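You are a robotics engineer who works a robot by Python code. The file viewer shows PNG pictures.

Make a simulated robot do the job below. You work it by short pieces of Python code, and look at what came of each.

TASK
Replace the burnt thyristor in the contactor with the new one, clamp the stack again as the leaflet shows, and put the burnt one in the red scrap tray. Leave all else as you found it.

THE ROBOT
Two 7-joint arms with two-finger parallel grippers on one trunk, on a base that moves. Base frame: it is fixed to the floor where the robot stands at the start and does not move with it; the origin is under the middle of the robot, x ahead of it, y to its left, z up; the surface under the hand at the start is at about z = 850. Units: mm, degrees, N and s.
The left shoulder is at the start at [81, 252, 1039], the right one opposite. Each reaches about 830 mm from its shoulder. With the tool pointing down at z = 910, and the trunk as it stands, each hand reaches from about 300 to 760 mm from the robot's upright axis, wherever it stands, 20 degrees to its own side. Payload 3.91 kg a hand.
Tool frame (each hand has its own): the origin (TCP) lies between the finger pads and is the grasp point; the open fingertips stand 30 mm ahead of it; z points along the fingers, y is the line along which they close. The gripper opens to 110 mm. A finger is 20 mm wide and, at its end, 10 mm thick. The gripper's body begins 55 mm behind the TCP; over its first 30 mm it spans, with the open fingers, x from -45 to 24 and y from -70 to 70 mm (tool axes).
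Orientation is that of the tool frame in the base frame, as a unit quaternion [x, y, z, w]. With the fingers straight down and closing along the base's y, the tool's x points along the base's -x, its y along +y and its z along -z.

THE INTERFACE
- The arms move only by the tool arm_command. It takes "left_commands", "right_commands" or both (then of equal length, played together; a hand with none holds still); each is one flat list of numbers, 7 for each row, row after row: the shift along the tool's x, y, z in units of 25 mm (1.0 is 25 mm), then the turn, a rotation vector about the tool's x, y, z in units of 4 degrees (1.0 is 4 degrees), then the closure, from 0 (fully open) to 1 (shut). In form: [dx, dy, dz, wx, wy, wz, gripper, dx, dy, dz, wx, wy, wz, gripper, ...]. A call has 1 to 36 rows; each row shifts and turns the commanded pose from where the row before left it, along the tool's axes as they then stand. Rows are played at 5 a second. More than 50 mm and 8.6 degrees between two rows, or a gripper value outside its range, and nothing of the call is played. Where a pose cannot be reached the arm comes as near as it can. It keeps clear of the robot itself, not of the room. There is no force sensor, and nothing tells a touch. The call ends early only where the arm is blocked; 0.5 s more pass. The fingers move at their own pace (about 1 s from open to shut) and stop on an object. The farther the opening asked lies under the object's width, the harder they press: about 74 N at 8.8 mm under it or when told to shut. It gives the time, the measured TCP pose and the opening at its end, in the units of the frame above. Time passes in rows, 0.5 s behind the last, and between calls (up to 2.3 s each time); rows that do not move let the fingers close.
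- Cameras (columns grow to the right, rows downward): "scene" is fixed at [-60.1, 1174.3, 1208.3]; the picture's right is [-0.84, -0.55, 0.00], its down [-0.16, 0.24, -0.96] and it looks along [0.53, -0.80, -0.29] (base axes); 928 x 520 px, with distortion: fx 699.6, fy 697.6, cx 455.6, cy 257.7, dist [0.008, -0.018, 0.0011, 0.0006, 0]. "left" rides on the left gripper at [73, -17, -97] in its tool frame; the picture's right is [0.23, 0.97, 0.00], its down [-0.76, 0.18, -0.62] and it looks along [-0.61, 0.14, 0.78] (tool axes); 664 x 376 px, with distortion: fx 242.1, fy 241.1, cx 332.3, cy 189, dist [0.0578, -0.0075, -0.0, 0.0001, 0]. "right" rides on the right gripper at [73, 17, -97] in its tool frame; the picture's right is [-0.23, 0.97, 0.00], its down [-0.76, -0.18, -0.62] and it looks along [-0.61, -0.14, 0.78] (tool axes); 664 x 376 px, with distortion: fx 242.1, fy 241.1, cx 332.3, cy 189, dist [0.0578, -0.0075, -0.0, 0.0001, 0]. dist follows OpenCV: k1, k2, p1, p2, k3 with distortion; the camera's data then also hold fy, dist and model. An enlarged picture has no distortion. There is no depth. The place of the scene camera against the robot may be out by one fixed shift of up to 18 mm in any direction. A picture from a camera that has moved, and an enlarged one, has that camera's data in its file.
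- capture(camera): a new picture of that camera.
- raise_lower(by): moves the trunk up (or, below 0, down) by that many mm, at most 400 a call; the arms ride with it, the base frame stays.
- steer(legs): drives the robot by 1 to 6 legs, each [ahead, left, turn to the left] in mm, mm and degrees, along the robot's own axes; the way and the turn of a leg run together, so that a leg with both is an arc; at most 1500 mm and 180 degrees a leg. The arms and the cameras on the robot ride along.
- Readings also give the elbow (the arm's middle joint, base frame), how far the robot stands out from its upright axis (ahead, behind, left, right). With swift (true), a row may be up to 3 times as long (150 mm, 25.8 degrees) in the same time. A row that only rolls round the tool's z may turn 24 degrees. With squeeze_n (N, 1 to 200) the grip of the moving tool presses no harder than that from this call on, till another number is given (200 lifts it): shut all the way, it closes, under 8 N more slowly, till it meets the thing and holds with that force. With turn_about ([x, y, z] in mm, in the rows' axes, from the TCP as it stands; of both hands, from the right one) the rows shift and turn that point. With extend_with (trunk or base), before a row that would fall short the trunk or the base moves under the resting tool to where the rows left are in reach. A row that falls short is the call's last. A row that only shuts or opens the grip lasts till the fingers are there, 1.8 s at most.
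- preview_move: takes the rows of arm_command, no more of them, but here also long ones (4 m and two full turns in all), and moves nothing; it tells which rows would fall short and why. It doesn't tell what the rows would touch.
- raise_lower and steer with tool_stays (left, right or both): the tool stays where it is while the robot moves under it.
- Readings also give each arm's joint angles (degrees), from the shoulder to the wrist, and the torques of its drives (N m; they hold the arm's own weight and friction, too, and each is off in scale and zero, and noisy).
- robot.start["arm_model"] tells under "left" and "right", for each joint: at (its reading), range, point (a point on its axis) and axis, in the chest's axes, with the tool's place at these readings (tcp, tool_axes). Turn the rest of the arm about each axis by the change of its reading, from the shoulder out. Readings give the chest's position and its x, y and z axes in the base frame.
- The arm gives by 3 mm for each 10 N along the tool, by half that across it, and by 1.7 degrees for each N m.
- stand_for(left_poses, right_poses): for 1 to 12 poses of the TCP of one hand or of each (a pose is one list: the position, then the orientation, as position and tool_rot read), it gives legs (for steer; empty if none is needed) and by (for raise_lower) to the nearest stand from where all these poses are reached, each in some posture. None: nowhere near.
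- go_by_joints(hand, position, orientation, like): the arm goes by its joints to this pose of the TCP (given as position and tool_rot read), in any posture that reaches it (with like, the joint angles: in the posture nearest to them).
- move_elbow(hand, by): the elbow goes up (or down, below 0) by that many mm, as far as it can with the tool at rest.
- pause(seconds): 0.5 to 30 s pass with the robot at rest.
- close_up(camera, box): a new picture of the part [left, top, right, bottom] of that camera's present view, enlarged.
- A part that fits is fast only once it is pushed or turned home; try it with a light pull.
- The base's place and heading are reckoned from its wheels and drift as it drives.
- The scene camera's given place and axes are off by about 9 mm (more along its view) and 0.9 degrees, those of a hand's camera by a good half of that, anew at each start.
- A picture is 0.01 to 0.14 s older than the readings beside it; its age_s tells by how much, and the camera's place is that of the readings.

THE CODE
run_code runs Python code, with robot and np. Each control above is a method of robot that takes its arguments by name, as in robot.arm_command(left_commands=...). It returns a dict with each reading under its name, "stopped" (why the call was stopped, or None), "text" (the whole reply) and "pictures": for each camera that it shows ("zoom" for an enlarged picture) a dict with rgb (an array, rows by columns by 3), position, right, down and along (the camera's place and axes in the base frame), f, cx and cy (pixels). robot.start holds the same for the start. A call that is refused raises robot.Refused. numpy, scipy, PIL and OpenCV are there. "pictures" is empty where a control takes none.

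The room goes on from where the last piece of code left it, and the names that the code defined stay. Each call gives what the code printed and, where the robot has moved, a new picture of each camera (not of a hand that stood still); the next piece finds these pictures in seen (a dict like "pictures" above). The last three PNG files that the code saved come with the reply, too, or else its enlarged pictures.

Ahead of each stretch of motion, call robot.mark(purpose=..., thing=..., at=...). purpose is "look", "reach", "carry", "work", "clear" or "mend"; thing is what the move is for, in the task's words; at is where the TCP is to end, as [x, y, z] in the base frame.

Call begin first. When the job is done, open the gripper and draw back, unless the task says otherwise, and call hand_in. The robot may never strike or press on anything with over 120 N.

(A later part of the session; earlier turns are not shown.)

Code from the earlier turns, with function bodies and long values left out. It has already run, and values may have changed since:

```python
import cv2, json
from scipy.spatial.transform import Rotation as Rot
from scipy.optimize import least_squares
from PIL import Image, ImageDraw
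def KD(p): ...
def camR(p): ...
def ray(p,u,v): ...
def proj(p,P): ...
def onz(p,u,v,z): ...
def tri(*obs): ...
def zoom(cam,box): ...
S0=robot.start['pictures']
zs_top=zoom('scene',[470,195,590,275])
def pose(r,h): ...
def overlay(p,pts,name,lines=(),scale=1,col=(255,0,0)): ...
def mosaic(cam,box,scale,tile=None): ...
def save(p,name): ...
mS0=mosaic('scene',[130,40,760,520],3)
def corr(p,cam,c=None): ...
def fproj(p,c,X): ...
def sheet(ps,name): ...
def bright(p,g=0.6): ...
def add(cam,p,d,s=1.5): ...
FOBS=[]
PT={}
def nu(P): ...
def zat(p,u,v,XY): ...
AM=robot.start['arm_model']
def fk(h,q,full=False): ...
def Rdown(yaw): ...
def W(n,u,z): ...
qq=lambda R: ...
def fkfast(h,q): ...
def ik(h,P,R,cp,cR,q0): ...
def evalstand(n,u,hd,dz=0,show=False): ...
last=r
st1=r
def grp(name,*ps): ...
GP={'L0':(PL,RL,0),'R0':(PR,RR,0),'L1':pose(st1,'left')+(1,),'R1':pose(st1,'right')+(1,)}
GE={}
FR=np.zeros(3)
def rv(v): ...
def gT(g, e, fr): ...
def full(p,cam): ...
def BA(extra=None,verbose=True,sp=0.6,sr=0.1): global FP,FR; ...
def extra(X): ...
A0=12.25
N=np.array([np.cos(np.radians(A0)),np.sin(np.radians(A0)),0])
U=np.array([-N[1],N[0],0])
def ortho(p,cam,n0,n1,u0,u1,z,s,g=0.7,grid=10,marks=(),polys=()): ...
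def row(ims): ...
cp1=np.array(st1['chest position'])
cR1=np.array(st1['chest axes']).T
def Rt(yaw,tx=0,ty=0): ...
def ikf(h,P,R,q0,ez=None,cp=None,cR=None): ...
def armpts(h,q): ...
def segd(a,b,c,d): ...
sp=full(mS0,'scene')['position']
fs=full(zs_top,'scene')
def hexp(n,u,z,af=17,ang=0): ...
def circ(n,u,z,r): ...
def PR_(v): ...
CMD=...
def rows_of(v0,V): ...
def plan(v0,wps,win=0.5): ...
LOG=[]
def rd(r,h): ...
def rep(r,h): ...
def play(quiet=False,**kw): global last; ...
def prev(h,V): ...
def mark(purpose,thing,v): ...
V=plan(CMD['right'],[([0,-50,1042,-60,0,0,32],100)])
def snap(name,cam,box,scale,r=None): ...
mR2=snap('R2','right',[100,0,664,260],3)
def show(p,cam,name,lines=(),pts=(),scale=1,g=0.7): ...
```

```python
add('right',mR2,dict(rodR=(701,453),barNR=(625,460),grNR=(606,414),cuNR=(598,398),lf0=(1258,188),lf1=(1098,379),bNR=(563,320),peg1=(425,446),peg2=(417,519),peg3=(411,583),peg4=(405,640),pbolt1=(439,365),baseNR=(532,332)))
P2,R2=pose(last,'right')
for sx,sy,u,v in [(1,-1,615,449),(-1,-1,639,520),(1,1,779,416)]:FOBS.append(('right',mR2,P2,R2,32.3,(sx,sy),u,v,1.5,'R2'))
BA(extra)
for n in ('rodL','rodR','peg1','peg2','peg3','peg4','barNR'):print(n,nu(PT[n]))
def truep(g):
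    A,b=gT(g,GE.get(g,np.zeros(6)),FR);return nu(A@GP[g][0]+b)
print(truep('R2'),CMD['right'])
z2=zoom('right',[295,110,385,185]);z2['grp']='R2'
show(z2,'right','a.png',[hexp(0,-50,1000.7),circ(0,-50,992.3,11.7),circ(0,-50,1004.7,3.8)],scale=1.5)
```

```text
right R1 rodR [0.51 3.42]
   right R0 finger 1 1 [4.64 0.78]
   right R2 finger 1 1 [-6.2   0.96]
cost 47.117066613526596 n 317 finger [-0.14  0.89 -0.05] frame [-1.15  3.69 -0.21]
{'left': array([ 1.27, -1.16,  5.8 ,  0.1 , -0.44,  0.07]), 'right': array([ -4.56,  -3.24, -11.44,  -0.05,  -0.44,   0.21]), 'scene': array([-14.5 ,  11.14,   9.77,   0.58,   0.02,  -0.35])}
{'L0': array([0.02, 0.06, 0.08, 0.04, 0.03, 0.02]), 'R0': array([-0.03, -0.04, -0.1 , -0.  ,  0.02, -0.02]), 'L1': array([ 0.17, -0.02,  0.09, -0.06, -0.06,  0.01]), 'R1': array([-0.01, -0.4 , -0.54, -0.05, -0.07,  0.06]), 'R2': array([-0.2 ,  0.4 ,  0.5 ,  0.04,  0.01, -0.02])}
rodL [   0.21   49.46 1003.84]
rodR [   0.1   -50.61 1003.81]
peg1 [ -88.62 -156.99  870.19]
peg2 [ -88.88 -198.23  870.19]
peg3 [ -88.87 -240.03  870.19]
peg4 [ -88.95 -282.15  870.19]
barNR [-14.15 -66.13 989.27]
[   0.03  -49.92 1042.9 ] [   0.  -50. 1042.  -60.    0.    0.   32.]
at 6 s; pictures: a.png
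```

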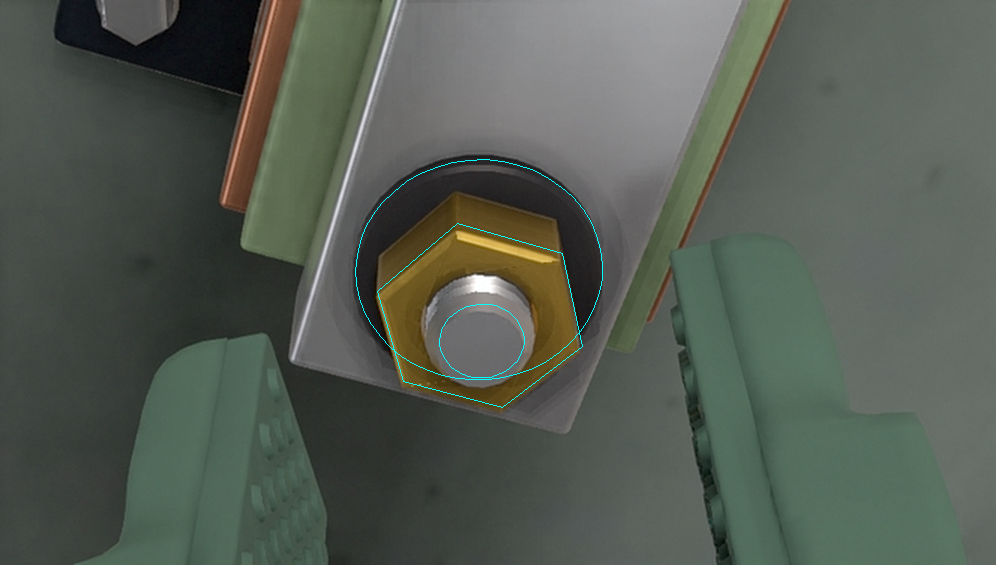

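```python
k=np.array([0.1,-50.4,1023.0,-60,0,0,32]);kc=k.copy();kc[6]=0
V=np.vstack([plan(CMD['right'],[(k,40)],0.4),kc])
r=play(right=V)
z3=zoom('right',[295,120,385,195]);save(bright(z3),'a.png')
mark('work','right nut',k)
V=[kc+np.array([0,0,0,a,0,0,0]) for a in (1,2,3,4)]
r=play(right=V)
z4=zoom('right',[295,120,385,195]);sheet([bright(z3),bright(z4)],'a.png')
```

```text
t=8.1 right cmd [   0.1  -50.4 1023.   -60.     0.     0.     0. ] err [-1.17  0.11  1.4  -0.19  0.14 -0.05] gap 15.9 
    q [144.7, 7.1, -83.6, 91.2, 111.3, -98.2, 146.8] tau [14.25, 1.16, 9.79, -4.89, -0.08, -0.03, -0.09] chest z 1048.9
t=9.1 right cmd [   0.1  -50.4 1023.   -56.     0.     0.     0. ] err [-1.12 -0.11  1.4  -0.03  0.16 -1.9 ] gap 16.0 
    q [144.3, 7.2, -83.3, 91.2, 111.1, -98.4, 144.7] tau [14.27, 2.18, 10.34, -4.36, -0.3, -0.55, -0.95] chest z 1048.9
at 9 s; pictures: scene, right, a.png
```

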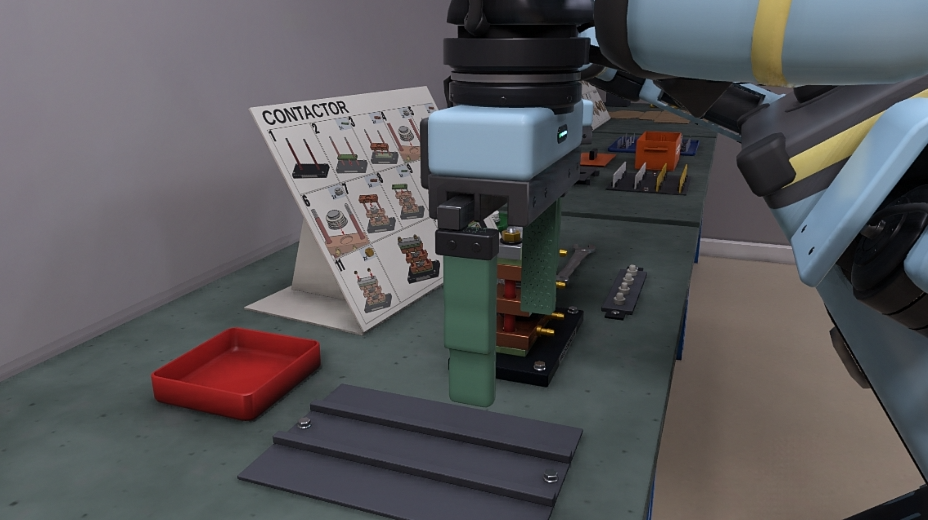

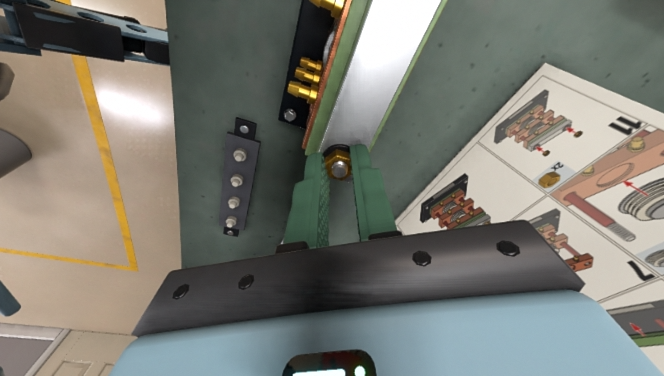

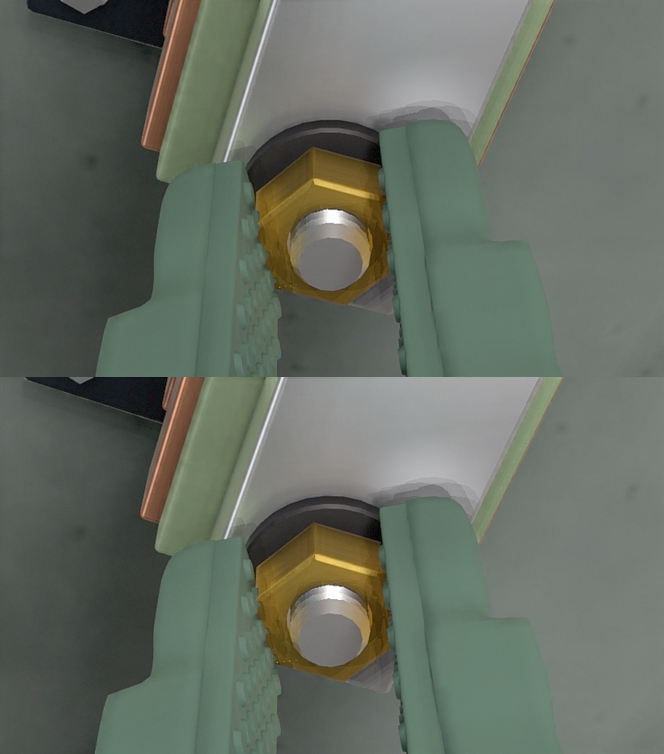

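```python
V=[kc+np.array([0,0,0,a,0,0,0]) for a in (5.5,7,8.5,10)]
r=play(right=V)
z5=zoom('right',[295,120,385,195]);sheet([bright(z3),bright(z5)],'a.png')
```

```text
t=10.1 right cmd [   0.1  -50.4 1023.   -50.     0.     0.     0. ] err [-1.16 -0.31  1.4   0.12  0.2  -1.66] gap 16.0 
    q [143.6, 7.2, -82.4, 91.3, 110.5, -99.0, 138.7] tau [14.06, 0.76, 10.21, -4.31, -0.02, -0.45, -0.88] chest z 1048.9
at 10 s; pictures: scene, right, a.png
```

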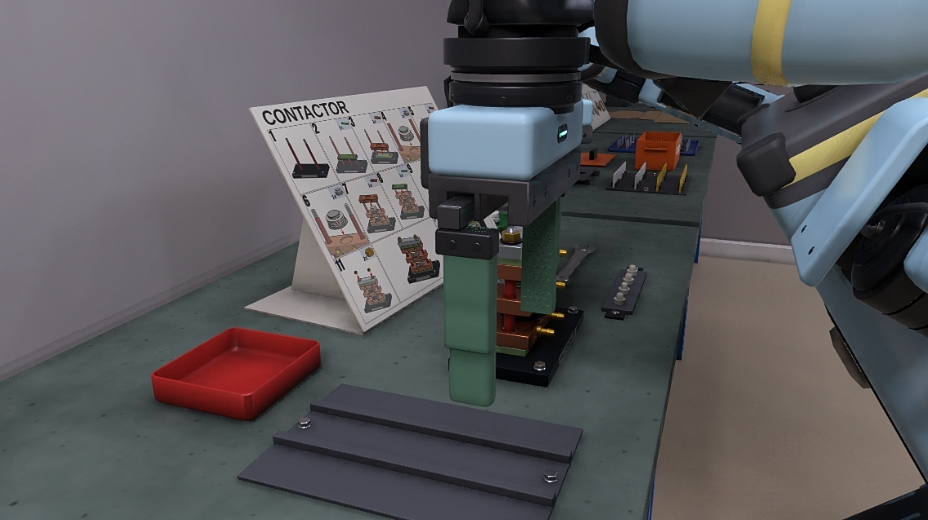

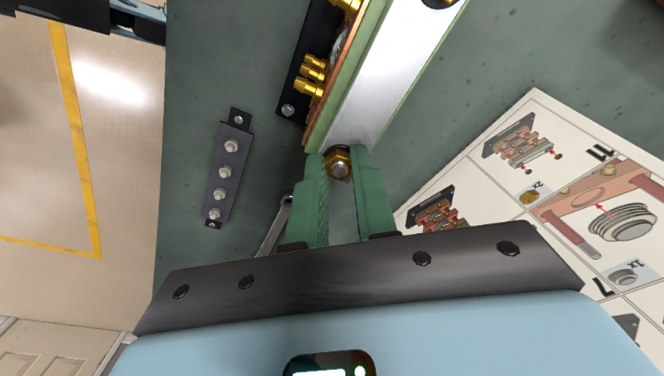

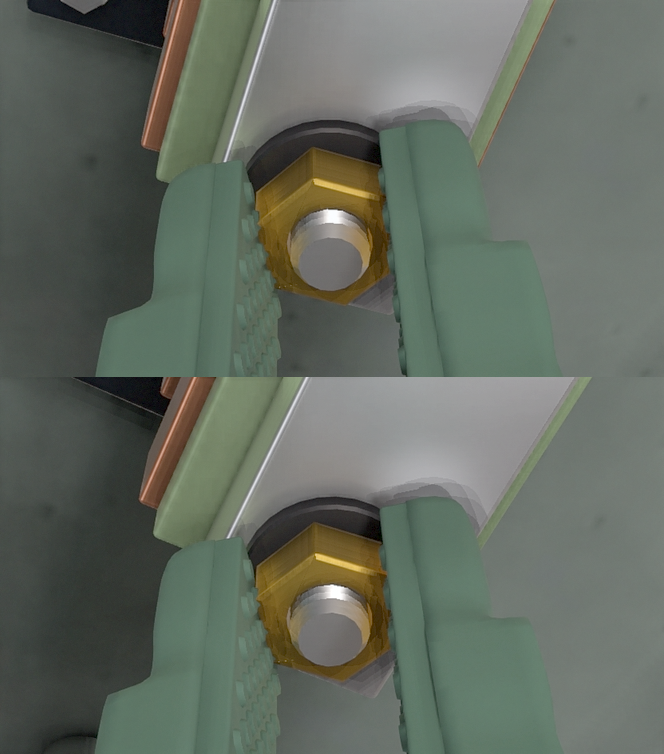

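```python
V=plan(CMD['right'],[(kc+np.array([0,0,0.2,60,0,0,0]),50,60)],0.4)
r=play(right=V)
mR3=snap('R3','right',[100,0,664,260],3)
save(bright(mR3,0.75),'a.png')
print({n:proj(full(mR3,'right'),PT[n])[0].round(0) for n in PT})
```

```text
t=11.8 right cmd [   0.1  -50.4 1023.2    0.     0.     0.     0. ] err [-0.75 -0.29  0.2  -0.2   0.25 -0.08] gap 15.9 
    q [141.9, 6.9, -81.1, 91.5, 109.0, -100.3, 87.7] tau [14.11, 0.21, 10.95, -5.02, -0.34, 0.66, -0.13] chest z 1051.2
{'rodL': array([1232.,  407.]), 'rodR': array([710., 504.]), 'barNL': array([1290.,  286.]), 'barFL': array([1253.,  421.]), 'barNR': array([623., 425.]), 'grNL': array([1234.,  230.]), 'grNR': array([632., 362.]), 'cuNL': array([1216.,  208.]), 'cuNR': array([632., 338.]), 'rbolt': array([1467.,  437.]), 'restFR': array([1239.,  485.]), 'restFL': array([1677.,  410.]), 'lf0': array([942., 614.]), 'lf1': array([782., 627.]), 'lf2': array([474., 652.]), 'faTL': array([408., 784.]), 'faBL': array([413., 676.]), 'faBR': array([226., 690.]), 'nutA': array([373., 731.]), 'nutB': array([256., 739.]), 'newtop': array([ 34., 814.]), 'bNR': array([571., 182.]), 'bNL': array([1114.,   42.]), 'faTR': array([207., 797.]), 'peg1': array([286.,  74.]), 'peg2': array([164., 109.]), 'peg3': array([ 47., 143.]), 'peg4': array([-66., 176.]), 'pbolt1': array([402.,  41.]), 'nbolt': array([1903., -435.]), 'bFL': array([1082.,  325.]), 'restNR': array([1486., -360.]), 'cu2NL': array([1125.,  168.]), 'cu1NL': array([1061.,  142.]), 'baseNR': array([530., 149.])}
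at 12 s; pictures: scene, right, a.png
```

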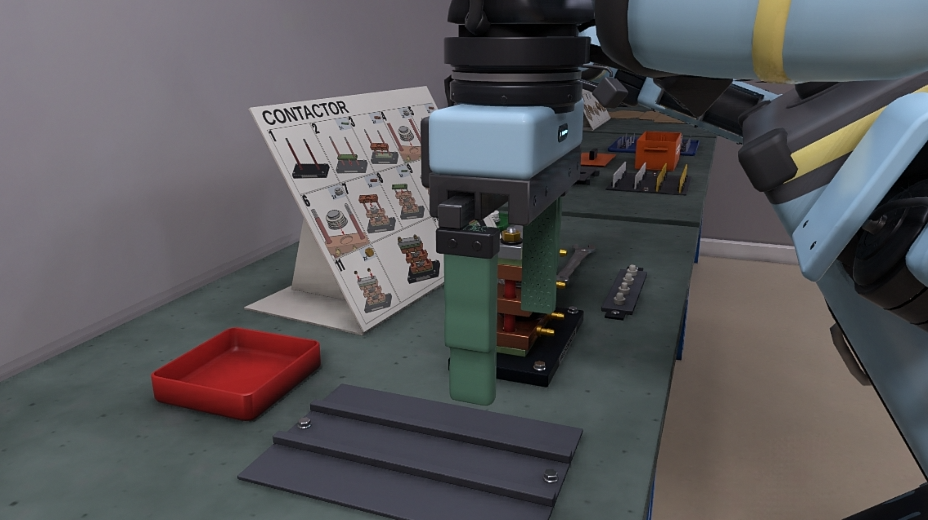

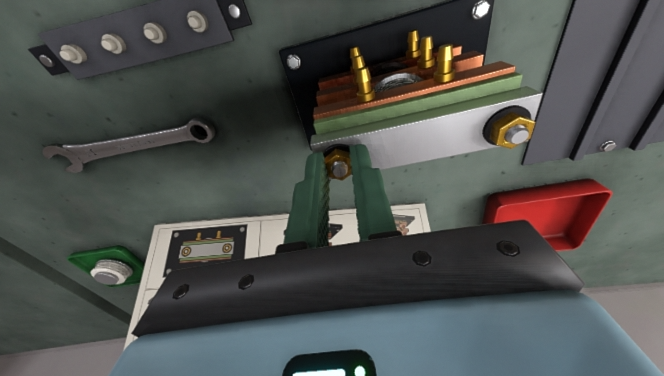

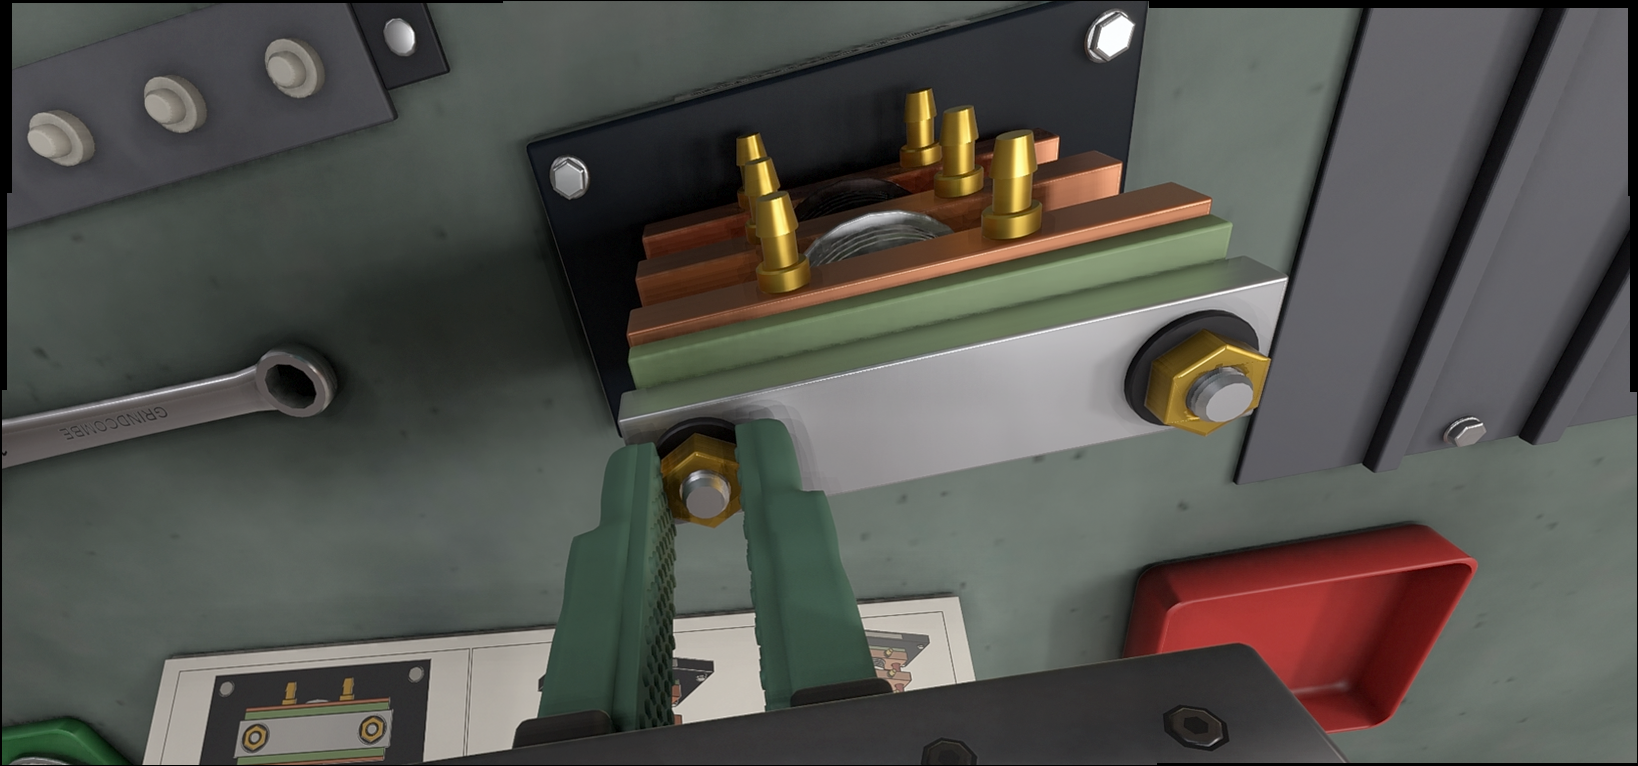

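```python
add('right',mR3,dict(rodL=(1227,401),rodR=(706,498),barNL=(1288,279),barNR=(619,420),grNL=(1231,223),grNR=(629,357),cuNL=(1211,202),cuNR=(628,333),rbolt=(1468,432),restFR=(1238,483),lf0=(943,611),lf2=(470,648),faBL=(416,675),faBR=(226,689),nutA=(371,729),nutB=(255,737),bNR=(568,178),bNL=(1113,35),peg1=(283,70),peg2=(160,105),peg3=(43,139),pbolt1=(400,37),cu2NL=(1121,161),cu1NL=(1059,136),baseNR=(528,146)))
BA(extra,sp=0.7)
for n in ('rodL','rodR','peg1','peg2','peg3','peg4','barNR'):print(n,nu(PT[n]))
for g in ('R1','R2','R3'):print(g,truep(g),nu(GP[g][0]))
def fkq(r,h):
    p,R_,_,_=fkfast(h,r[h+'_joint angles']);return nu(np.array(r['chest position'])+np.array(r['chest axes']).T@p)
print(fkq(last,'right'),fkq(st1,'right'))
```

```text
scene None faBL [-2.78 -0.06]
   right R1 rodR [0.55 3.27]
   right R2 finger 1 1 [-6.26  0.87]
cost 55.916477897780986 n 373 finger [-0.15  0.91 -0.05] frame [-1.42  3.35 -0.22]
{'left': array([ 1.27, -1.09,  5.8 ,  0.07, -0.44,  0.06]), 'right': array([ -4.41,  -3.23, -11.49,  -0.05,  -0.39,   0.18]), 'scene': array([-14.56,  11.26,   9.59,   0.58,  -0.01,  -0.34])}
{'L0': array([ 0.08,  0.07, -0.05,  0.04,  0.03,  0.02]), 'R0': array([-0.09, -0.05, -0.15, -0.01,  0.03, -0.01]), 'L1': array([ 0.03, -0.09, -0.02, -0.06, -0.05, -0.  ]), 'R1': array([-0.27, -0.71, -0.66, -0.03, -0.04,  0.09]), 'R2': array([-0.49,  0.27,  0.59,  0.04,  0.02, -0.  ]), 'R3': array([ 0.71,  0.44,  0.34,  0.01, -0.04, -0.06])}
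rodL [   0.01   49.03 1003.64]
rodR [  -0.22  -50.84 1003.6 ]
peg1 [ -89.1  -157.21  870.09]
peg2 [ -89.43 -198.57  870.09]
peg3 [ -89.53 -240.3   870.09]
peg4 [ -89.49 -282.45  870.09]
barNR [-14.46 -66.4  989.13]
R1 [  -8.79  -27.54 1059.24] [  -8.38  -26.91 1059.9 ]
R2 [  -0.27  -49.99 1042.99] [   0.14  -50.35 1042.4 ]
R3 [   0.15  -50.41 1023.74] [  -0.65  -50.69 1023.4 ]
[  -1.37  -50.41 1023.59] [  -8.88  -27.59 1061.1 ]
at 12 s; pictures: none, as the robot has not moved
```

```python
def roll(v0,ang,vmax=23.5):
    n=max(3,int(np.ceil(abs(ang)/vmax+1.0)));w=np.ones(n);w[0]=w[-1]=0.5
    c=np.cumsum(w)/w.sum()*ang
    return np.array([np.array(v0,float)+np.array([0,0,0,a,0,0,0]) for a in c])
def nutview():
    p=zoom('right',[300,130,380,190]);return p
nv=[nutview()]
r=play(right=roll(CMD['right'],240))
nv.append(nutview())
sheet([bright(p) for p in nv],'a.png')
```

```text
t=14.5 right cmd [   0.1  -50.4 1023.2  240.     0.     0.     0. ] err [ 0.66 -0.9   1.    0.15 -0.06  0.34] gap 15.9 
    q [139.5, 6.6, -77.6, 91.4, 106.4, -103.1, -151.8] tau [13.51, -0.37, 9.4, -3.57, 0.45, -0.46, -0.08] chest z 1049.7
at 14 s; pictures: scene, right, a.png
```

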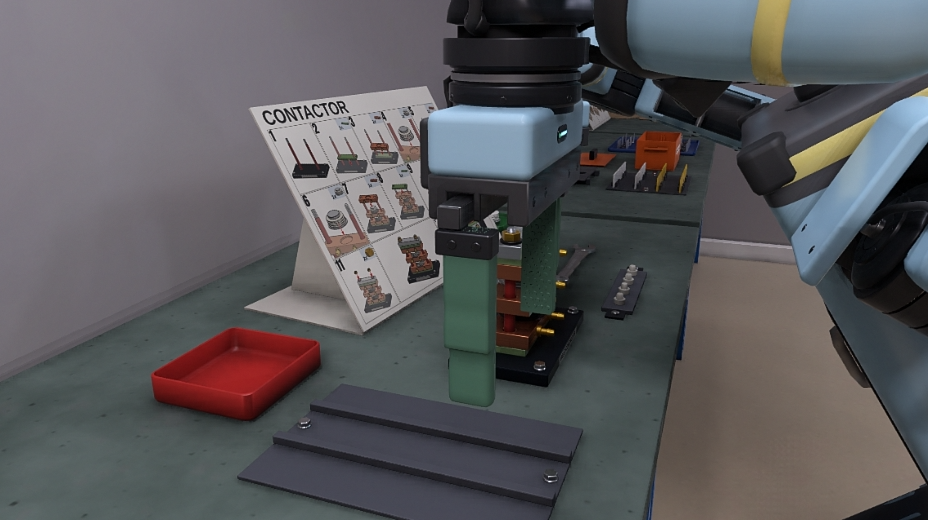

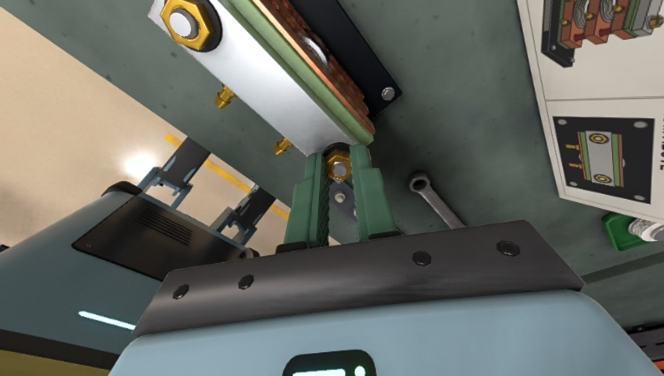

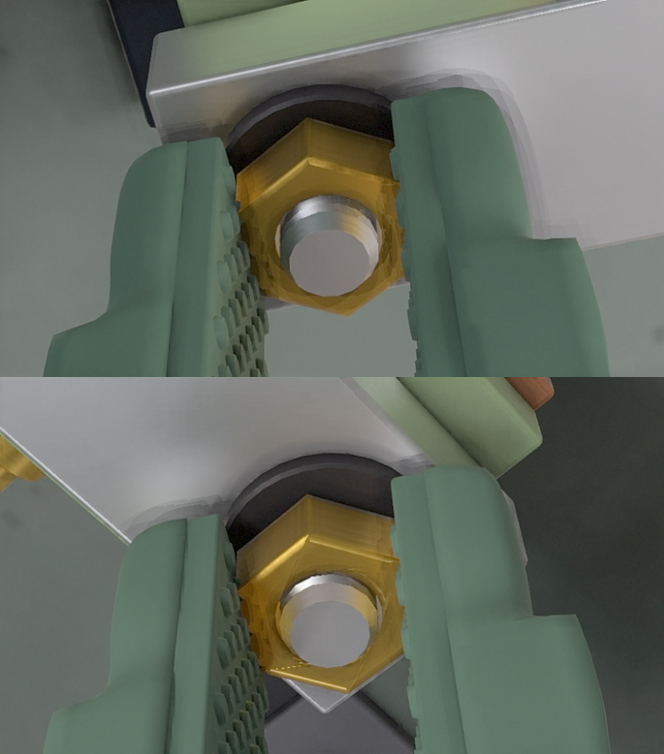

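```python
HC={h:None for h in('left','right')}
def handcam(h):
    # calibrated camera pose in the tool frame
    p=S0[h];P_,R_=pose(robot.start,h);q=corr(p,h);return R_.T@(q['position']-P_),camR(q)@R_
def at(p,h,v,e=None):
    """picture p as if the hand stood at pose v (+ error e: dn,du,dz,rn,ru,rz)"""
    P_,R_=PR_(v)
    if e is not None:P_=P_+e[0]*N+e[1]*U+np.array([0,0,e[2]]);R_=rv(e[3]*N+e[4]*U+np.array([0,0,e[5]]))@R_
    t,Rc=HC[h];q=dict(p);q['position']=P_+R_@t;q['right'],q['down'],q['along']=Rc@R_.T;q['done']=True;return q
for h in HC:HC[h]=handcam(h)
print(HC)
_full=full
def full(p,cam):return p if p.get('done') else _full(p,cam)
def pin(q,X):
    Q=(X-q['position'])@np.array([q['right'],q['down'],q['along']]).T
    return np.stack([q['f']*Q[...,0]/Q[...,2]+q['cx'],q['f']*Q[...,1]/Q[...,2]+q['cy']],-1)
def patch(q,c,half,s):
    a=np.arange(-half,half+1e-9,1/s);uu,nn=np.meshgrid(-a,-a)
    m=pin(q,W(*c)+nn[...,None]*N+uu[...,None]*U).astype(np.float32)
    g=cv2.cvtColor(q['rgb'],cv2.COLOR_RGB2GRAY).astype(np.float32)
    return cv2.remap(g,m[...,0],m[...,1],cv2.INTER_LINEAR,borderValue=0)
def match(qref,q,c,half=8,srch=4,s=5):
    T=patch(qref,c,half,s);I=patch(q,c,half+srch,s)
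    hp=lambda x:cv2.GaussianBlur(x,(0,0),0.8)-cv2.GaussianBlur(x,(0,0),4)
    M=cv2.matchTemplate(hp(I),hp(T),cv2.TM_CCOEFF_NORMED);i,j=np.unravel_index(M.argmax(),M.shape);sc=M[i,j]
    if i in(0,M.shape[0]-1) or j in(0,M.shape[1]-1):return None,0
    di=0.5*(M[i-1,j]-M[i+1,j])/(M[i-1,j]-2*sc+M[i+1,j]);dj=0.5*(M[i,j-1]-M[i,j+1])/(M[i,j-1]-2*sc+M[i,j+1])
    return pin(q,W(c[0]-((i+di)/s-srch),c[1]-((j+dj)/s-srch),c[2])),sc
def fitpose(p,h,v,obs,sp=2.0,sr=0.25):
    X=np.array([o[0] for o in obs]);uv=np.array([o[1] for o in obs])
    f=lambda e:np.r_[((pin(at(p,h,v,e),X)-uv)/(p['f']/726*0.8)).ravel(),e[:3]/sp,e[3:]/sr]
    s=least_squares(f,np.zeros(6),loss='soft_l1',f_scale=1.5);return s.x,np.abs(s.fun[:-6]).max()
def locate(p,h,v,qref,feats,srch=4):
    q=at(p,h,v);obs=[]
    for c,half in feats:
        uv,sc=match(qref,q,c,half,srch)
        if sc>0.5:obs.append((W(*c),uv))
    return fitpose(p,h,v,obs)+(len(obs),)
m=mosaic('right',[130,0,460,210],3);save(bright(m),'a.png');mS1=m;vS1=CMD['right'].copy()
print({n:pin(at(m,'right',vS1),PT[n]).round(0) for n in PT})
```

```text
{'left': (array([ 70.71, -14.74, -92.28]), array([[ 0.23,  0.97, -0.01],
       [-0.76,  0.18, -0.62],
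       [-0.61,  0.15,  0.78]])), 'right': (array([  83.35,   13.71, -103.85]), array([[-0.22,  0.98, -0.  ],
       [-0.76, -0.17, -0.62],
       [-0.61, -0.13,  0.78]]))}
{'rodL': array([154.,  77.]), 'rodR': array([619., 502.]), 'barNL': array([60., 58.]), 'barFL': array([ 146., -115.]), 'barNR': array([616., 541.]), 'grNL': array([109.,  97.]), 'grNR': array([586., 512.]), 'cuNL': array([124., 108.]), 'cuNR': array([577., 504.]), 'rbolt': array([ -487., -3154.]), 'restFR': array([  344., -1530.]), 'restFL': array([-3259., -9652.]), 'lf0': array([1022., -699.]), 'lf1': array([1117., -223.]), 'lf2': array([1218.,  294.]), 'faTL': array([1471.,  370.]), 'faBL': array([1262.,  361.]), 'faBR': array([1293.,  537.]), 'nutA': array([1361.,  409.]), 'nutB': array([1369.,  523.]), 'newtop': array([1536.,  673.]), 'bNR': array([585., 422.]), 'bNL': array([193.,  49.]), 'faTR': array([1465.,  578.]), 'peg1': array([620., 585.]), 'peg2': array([675., 631.]), 'peg3': array([726., 673.]), 'peg4': array([772., 711.]), 'pbolt1': array([572., 526.]), 'nbolt': array([-592., -425.]), 'bFL': array([ 371., -249.]), 'restNR': array([-158.,  -40.]), 'cu2NL': array([209.,  86.]), 'cu1NL': array([268.,  66.]), 'baseNR': array([584., 449.])}
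at 14 s; pictures: a.png
```

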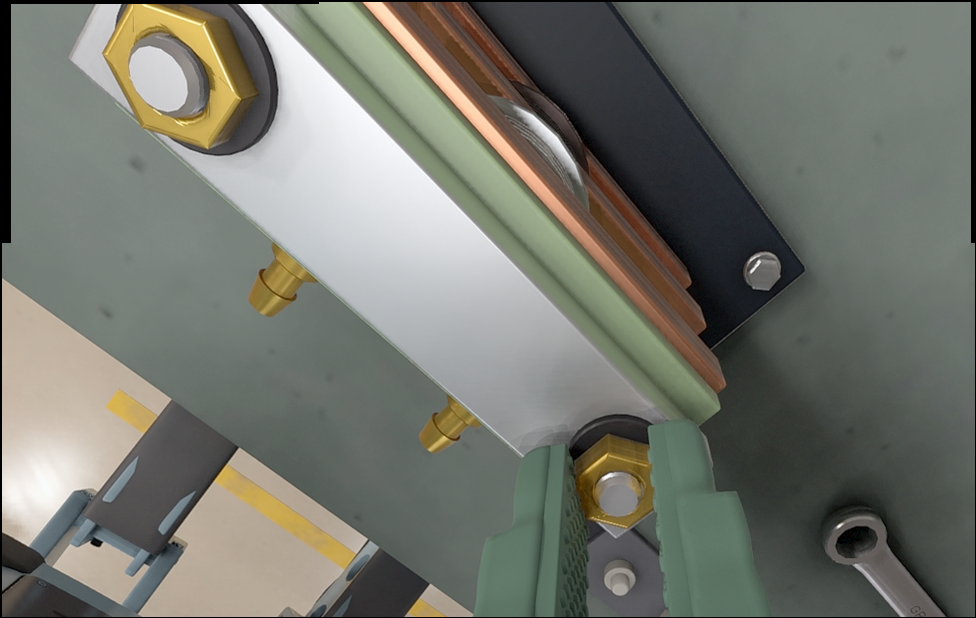

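```python
mS1['grp']='R4';GP['R4']=pose(last,'right')+(1,)
add('right',mS1,dict(rodL=(159,74),rodR=(619,494),barNL=(69,58),barNR=(616,537),peg1=(619,584)))
BA(extra,sp=0.7)
for n in ('rodL','rodR','peg1','peg2','peg3','peg4','barNR'):print(n,nu(PT[n]))
for g in ('R1','R2','R3','R4'):print(g,truep(g),nu(GP[g][0]))
for h in HC:HC[h]=handcam(h)
qS1=_full(mS1,'right');qS1['done']=True
FEAT=[((0,49,1001),9),((-14.5,64,989.1),5),((43,-83,871),9),((-45,-26,960),7),((-45,24,960),7),((23,-62,970),5)]
print(locate(mS1,'right',vS1,qS1,FEAT))
def unscrew(c,zg,ang=300,y0=-60,pull=2.0):
    """open, roll back, grip with the TCP at zg, pull lightly and roll on"""
    v=CMD['right'].copy();v[6]=26;V=[v.copy()]
    v=v.copy();v[:2]=c;v[2]=zg
    if np.abs(v-V[-1]).max()>1e-6:V.append(v.copy())
    V+=list(roll(v,y0-v[3]));v=V[-1].copy();v[6]=0;V.append(v.copy())
    v[2]+=pull;V.append(v.copy());V+=list(roll(v,ang));return np.array(V)
cR_=(-0.2,-50.7);turnR=300
def strokeR():
    global turnR
    zg=1023.0+turnR/240;play(right=unscrew(cR_,zg));turnR+=300
    m=mosaic('right',[130,0,460,210],3);e,mx,n=locate(m,'right',CMD['right'],qS1,FEAT,srch=5)
    print('   turned',turnR,'err',e,round(mx,1),n,'z',round(CMD['right'][2]+e[2],2),'z if on thread',round(1023+turnR/240,2));nv.append(nutview());return m
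for i in range(2):m=strokeR()
row([Image.fromarray(bright(p)['rgb'][:,130:530]) for p in nv[-3:]]).save('a.png')
```

```text
scene None faBL [-2.81 -0.1 ]
   right R1 rodR [0.84 3.67]
   right R0 finger 1 1 [5.2  0.08]
   right R2 finger 1 1 [-6.01  0.74]
cost 62.38078171366421 n 389 finger [-0.15  0.91 -0.05] frame [-0.95  3.04 -0.19]
{'left': array([ 1.31, -1.2 ,  5.73,  0.12, -0.43,  0.09]), 'right': array([ -4.46,  -3.39, -11.46,   0.02,  -0.39,   0.18]), 'scene': array([-14.23,  11.65,   9.58,   0.55,   0.04,  -0.36])}
{'L0': array([ 0.05,  0.12, -0.21,  0.04,  0.02,  0.02]), 'R0': array([-0.06, -0.1 , -0.24, -0.02,  0.03, -0.01]), 'L1': array([ 0.03, -0.06, -0.22, -0.06, -0.05, -0.  ]), 'R1': array([ 0.05, -0.93, -0.78, -0.04, -0.04,  0.12]), 'R2': array([-0.  ,  0.24,  0.58,  0.06,  0.  ,  0.01]), 'R3': array([ 1.09,  0.22,  0.21, -0.01, -0.04, -0.03]), 'R4': array([-1.41,  0.37,  0.73, -0.02,  0.01, -0.07])}
rodL [   0.31   48.83 1003.24]
rodR [   0.44  -51.24 1003.15]
peg1 [ -88.56 -157.67  869.78]
peg2 [ -88.87 -199.11  869.78]
peg3 [ -88.95 -240.89  869.78]
peg4 [ -88.89 -283.09  869.78]
barNR [-13.96 -66.85 988.87]
R1 [  -8.53  -27.84 1059.12] [  -8.38  -26.91 1059.9 ]
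R2 [   0.19  -50.12 1042.98] [   0.14  -50.35 1042.4 ]
R3 [   0.46  -50.71 1023.61] [  -0.65  -50.69 1023.4 ]
R4 [  -0.54  -50.64 1024.93] [   0.76  -51.3  1024.2 ]
(array([ 0.77, -0.56,  1.74,  0.29, -0.19,  0.2 ]), np.float64(0.5469152703159433), 6)
t=22.2 right cmd [  -0.2   -50.7  1026.25  240.      0.      0.      0.  ] err [ 1.33  0.64  0.35  0.2  -0.16 -0.07] gap 15.9 
    q [138.8, 6.4, -76.8, 91.3, 105.8, -103.9, -151.5] tau [14.14, 0.35, 10.23, -3.98, 0.48, -0.33, -0.09] chest z 1050.9
   turned 600 err [ 1.08 -0.42  0.22  0.28 -0.06  0.2 ] 0.4 6 z 1026.47 z if on thread 1025.5
t=29.9 right cmd [  -0.2  -50.7 1027.5  240.     0.     0.     0. ] err [ 0.26  1.39 -1.3   0.24 -0.27 -0.07] gap 15.9 
    q [138.6, 6.3, -76.4, 91.3, 105.6, -104.2, -151.4] tau [15.07, 2.01, 11.28, -3.28, 0.55, -0.52, -0.08] chest z 1051.2
   turned 900 err [ 1.25 -0.01 -0.01  0.26 -0.14  0.09] 0.3 6 z 1027.49 z if on thread 1026.75
at 30 s; pictures: scene, a.png
```

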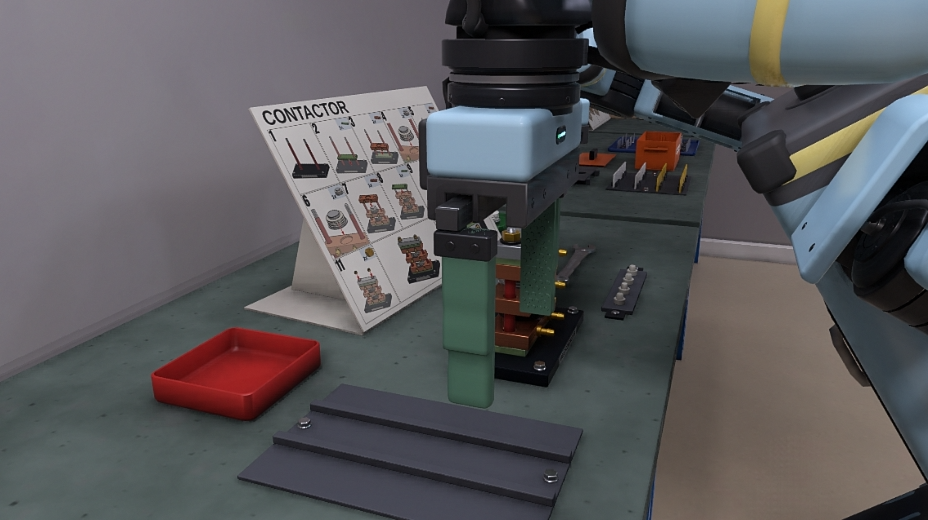

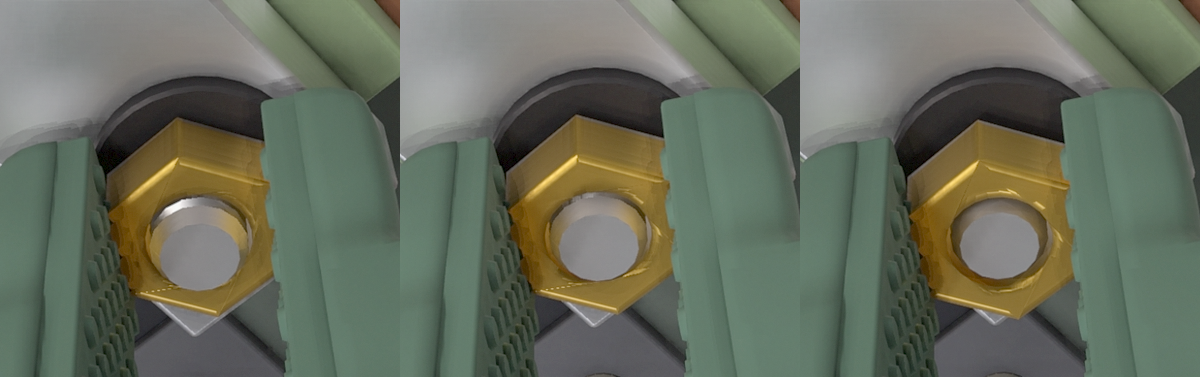

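```python
def strokeR():
    global turnR
    zg=1023.0+turnR/240;play(right=unscrew(cR_,zg,pull=3.2));turnR+=300
    m=mosaic('right',[130,0,460,210],3);e,mx,n=locate(m,'right',CMD['right'],qS1,FEAT,srch=5)
    ex=CMD['right'][2]+e[2]-(1023+turnR/240)
    print('   turned',turnR,'err',e,round(mx,1),n,'excess',round(ex,2));nv.append(nutview());return ex,n
for i in range(4):
    ex,n=strokeR()
    if ex>1.7 or n<4:break
row([Image.fromarray(bright(p)['rgb'][:,130:530]) for p in nv[-4:]]).save('a.png')
```

```text
t=37.5 right cmd [  -0.2   -50.7  1029.95  240.      0.      0.      0.  ] err [ 0.85  1.26 -0.05  0.03 -0.36  0.02] gap 15.9 
    q [140.8, 6.6, -78.5, 91.1, 107.5, -102.5, -152.0] tau [15.76, 1.33, 12.29, -4.11, 0.32, -0.16, -0.12] chest z 1050.4
   turned 1200 err [ 1.11 -0.31 -0.67  0.2  -0.17  0.16] 0.4 6 excess 1.28
t=45.3 right cmd [  -0.2  -50.7 1031.2  240.     0.     0.     0. ] err [ 1.28 -0.06  0.9   0.26 -0.01 -0.23] gap 15.9 
    q [141.9, 6.7, -79.3, 90.7, 108.7, -101.9, -152.3] tau [13.72, 0.29, 9.88, -3.9, 0.41, -0.37, -0.04] chest z 1048.8
   turned 1500 err [ 0.62 -0.33  1.31  0.33 -0.1   0.14] 0.6 6 excess 3.26
at 45 s; pictures: scene, right, a.png
```

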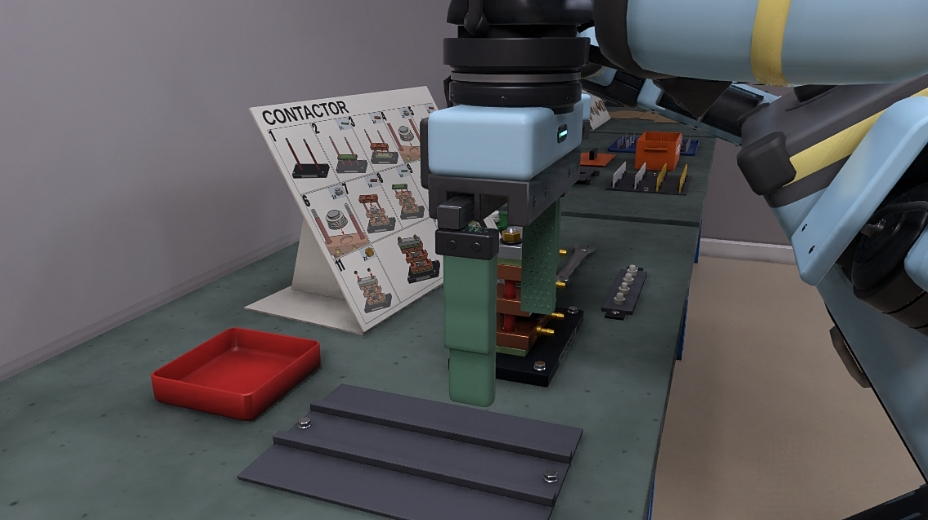

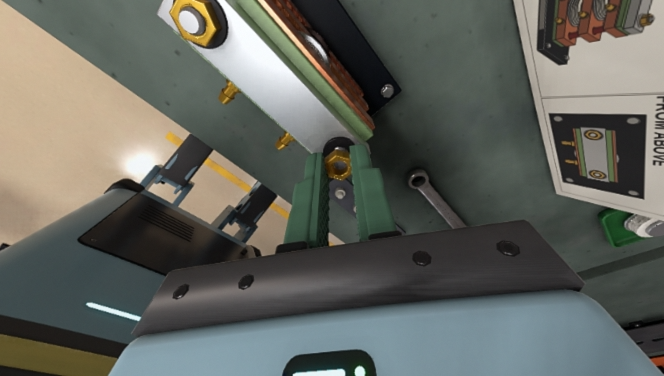

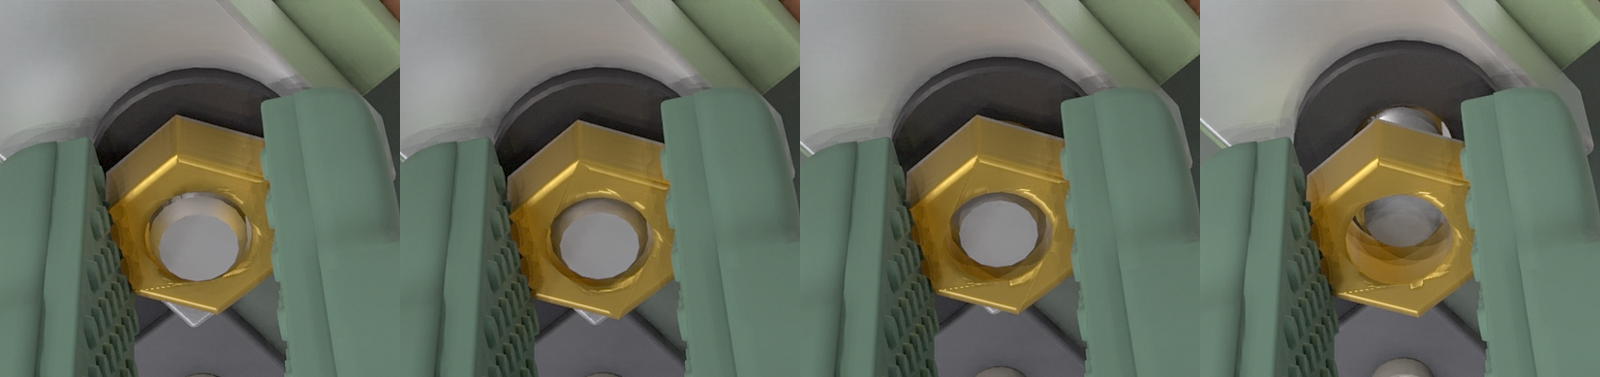

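```python
def toolpic(p,h):
    t,Rc=HC[h];q=dict(p);q['position']=t;q['right'],q['down'],q['along']=Rc;q['done']=True;return q
def thex(x,y,z,ang=0):return np.array([[x+9.81*np.cos(np.radians(ang+60*k)),y+9.81*np.sin(np.radians(ang+60*k)),z] for k in range(7)])
def tcirc(x,y,z,r):return np.array([[x+r*np.cos(a),y+r*np.sin(a),z] for a in np.linspace(0,2*np.pi,49)])
q=toolpic(nv[-1],'right')
a=overlay(bright(q),[],None,lines=[thex(0,0,23),thex(0,0,31.3),tcirc(0,0,23,5)],scale=1.5)
zpg=zoom('scene',[590,255,670,320]);fq=full(zpg,'scene')
L=[]
for k in range(1,5):
    c=nu(PT['peg%d'%k]);L+=[circ(c[0],c[1],c[2]-1,4),circ(c[0],c[1],863,8.3),circ(c[0],c[1],856,8.3)]
b=overlay(bright(fq),[],None,lines=L,scale=1.5);sheet([a,b],'a.png')
v=CMD['right']
V=plan(v,[([v[0],v[1],1050,240,0,0,0],50),([-75,-170,1040,210,0,0,0],200),([-88.9,-283.1,930,180,0,0,0],200),([-88.9,-283.1,895,180,0,0,0],60)]);print(len(V));prev('right',V)
```

```text
16
every row is in reach
at 45 s; pictures: scene, a.png
```

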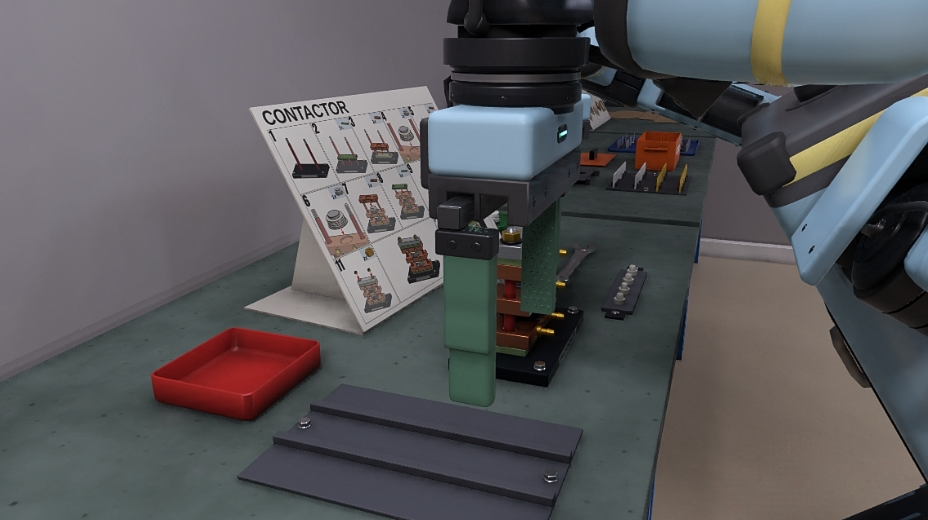

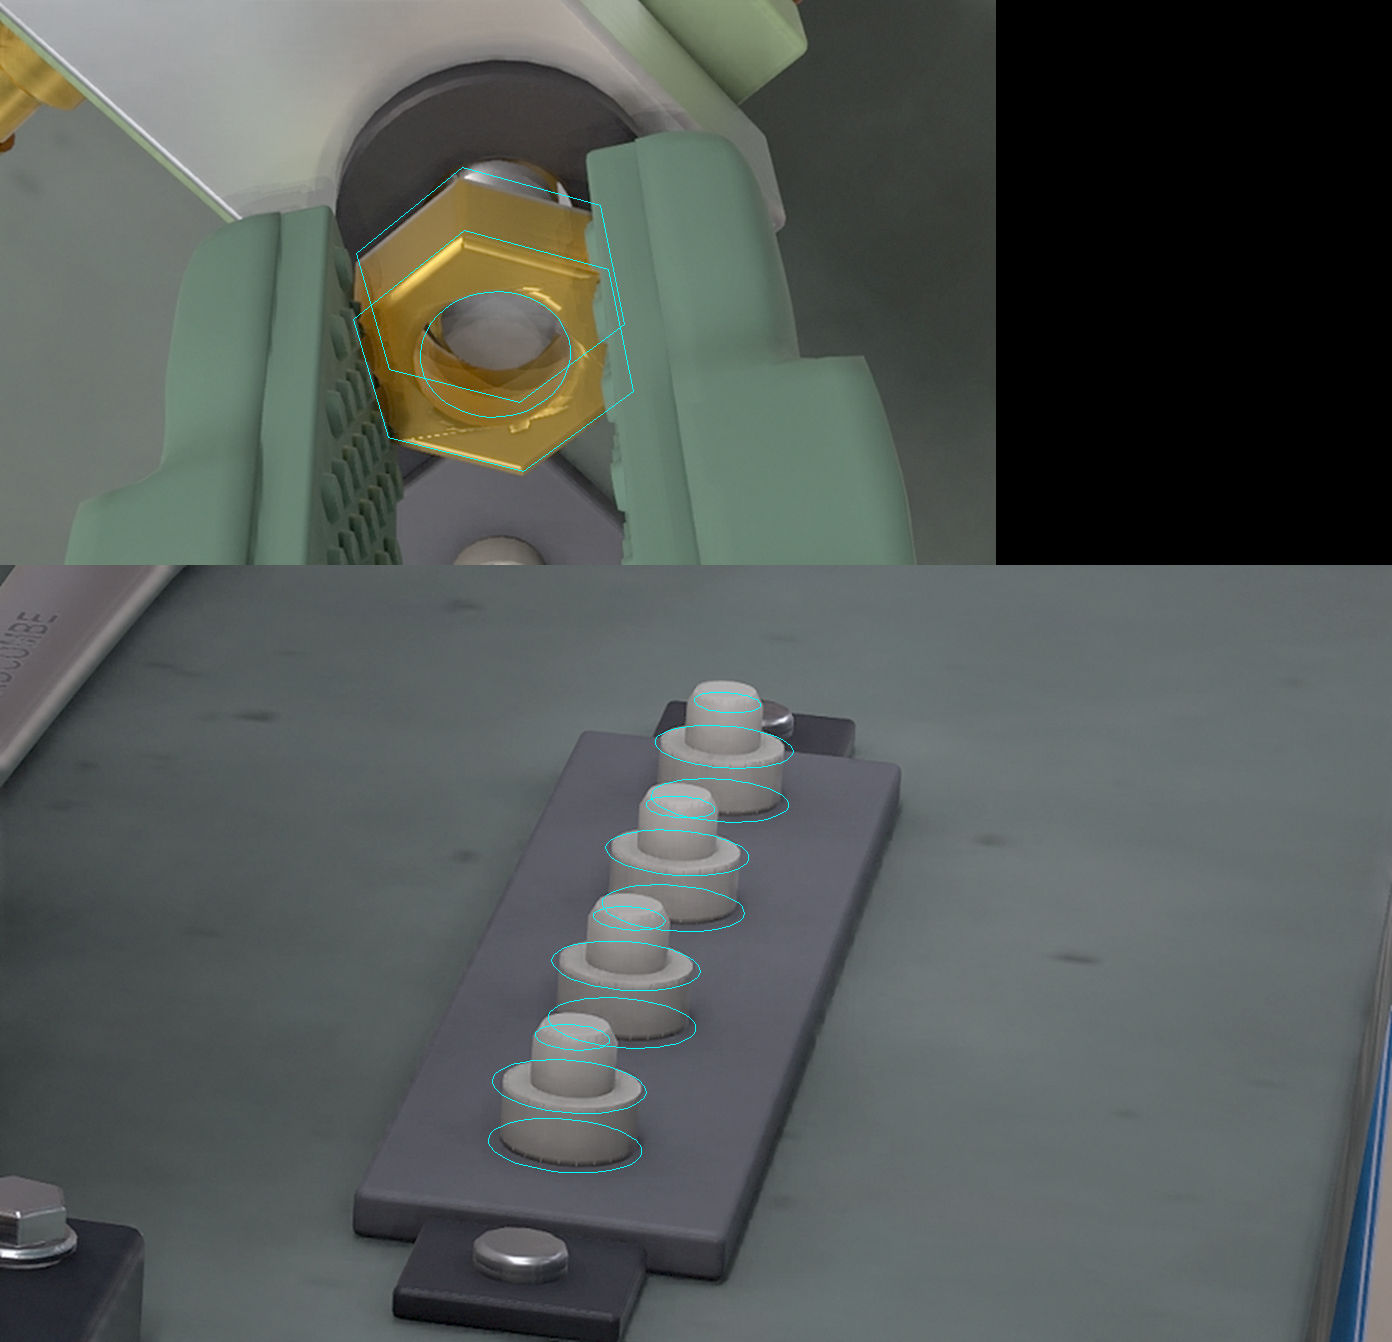

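```python
PEG={k:nu(PT['peg%d'%k])[:2] for k in range(1,5)}
v=CMD['right'];g=np.array([*PEG[4],907,180,0,0,0])
mark('carry','right nut',[*PEG[4],894])
V=plan(v,[([v[0],v[1],1052,240,0,0,0],45),([-60,-150,1035,215,0,0,0],200),([*PEG[4],930,180,0,0,0],200),(g,60)])
r=play(right=V)
def pegcheck(k):
    zh=zoom('right',[295,100,385,190]);zs=zoom('scene',[595,245,665,315]);c=PEG[k]
    L=[circ(*c,870,3.5),circ(*c,863,7.5),circ(*c,856.3,7.5)]
    P_,R_=PR_(CMD['right']);L2=[P_+thex(0,0,31)@R_.T]
    a=overlay(bright(at(zh,'right',CMD['right'])),[],None,lines=L+L2,scale=1.5);b=overlay(bright(full(zs,'scene')),[],None,lines=L+L2,scale=1.1)
    sheet([a,b],'a.png');return zh,zs
zh,zs=pegcheck(4)
```

```text
t=48.5 right cmd [ -88.89 -283.09  907.    180.      0.      0.      0.  ] err [-0.5   0.44  1.8   0.01  0.11 -0.19] gap 15.9 
    q [134.3, 53.1, -88.2, 139.4, 102.3, -91.9, -93.3] tau [9.77, -1.35, 8.62, -3.62, -0.08, 0.0, -0.09] chest z 1050.1
at 49 s; pictures: scene, right, a.png
```

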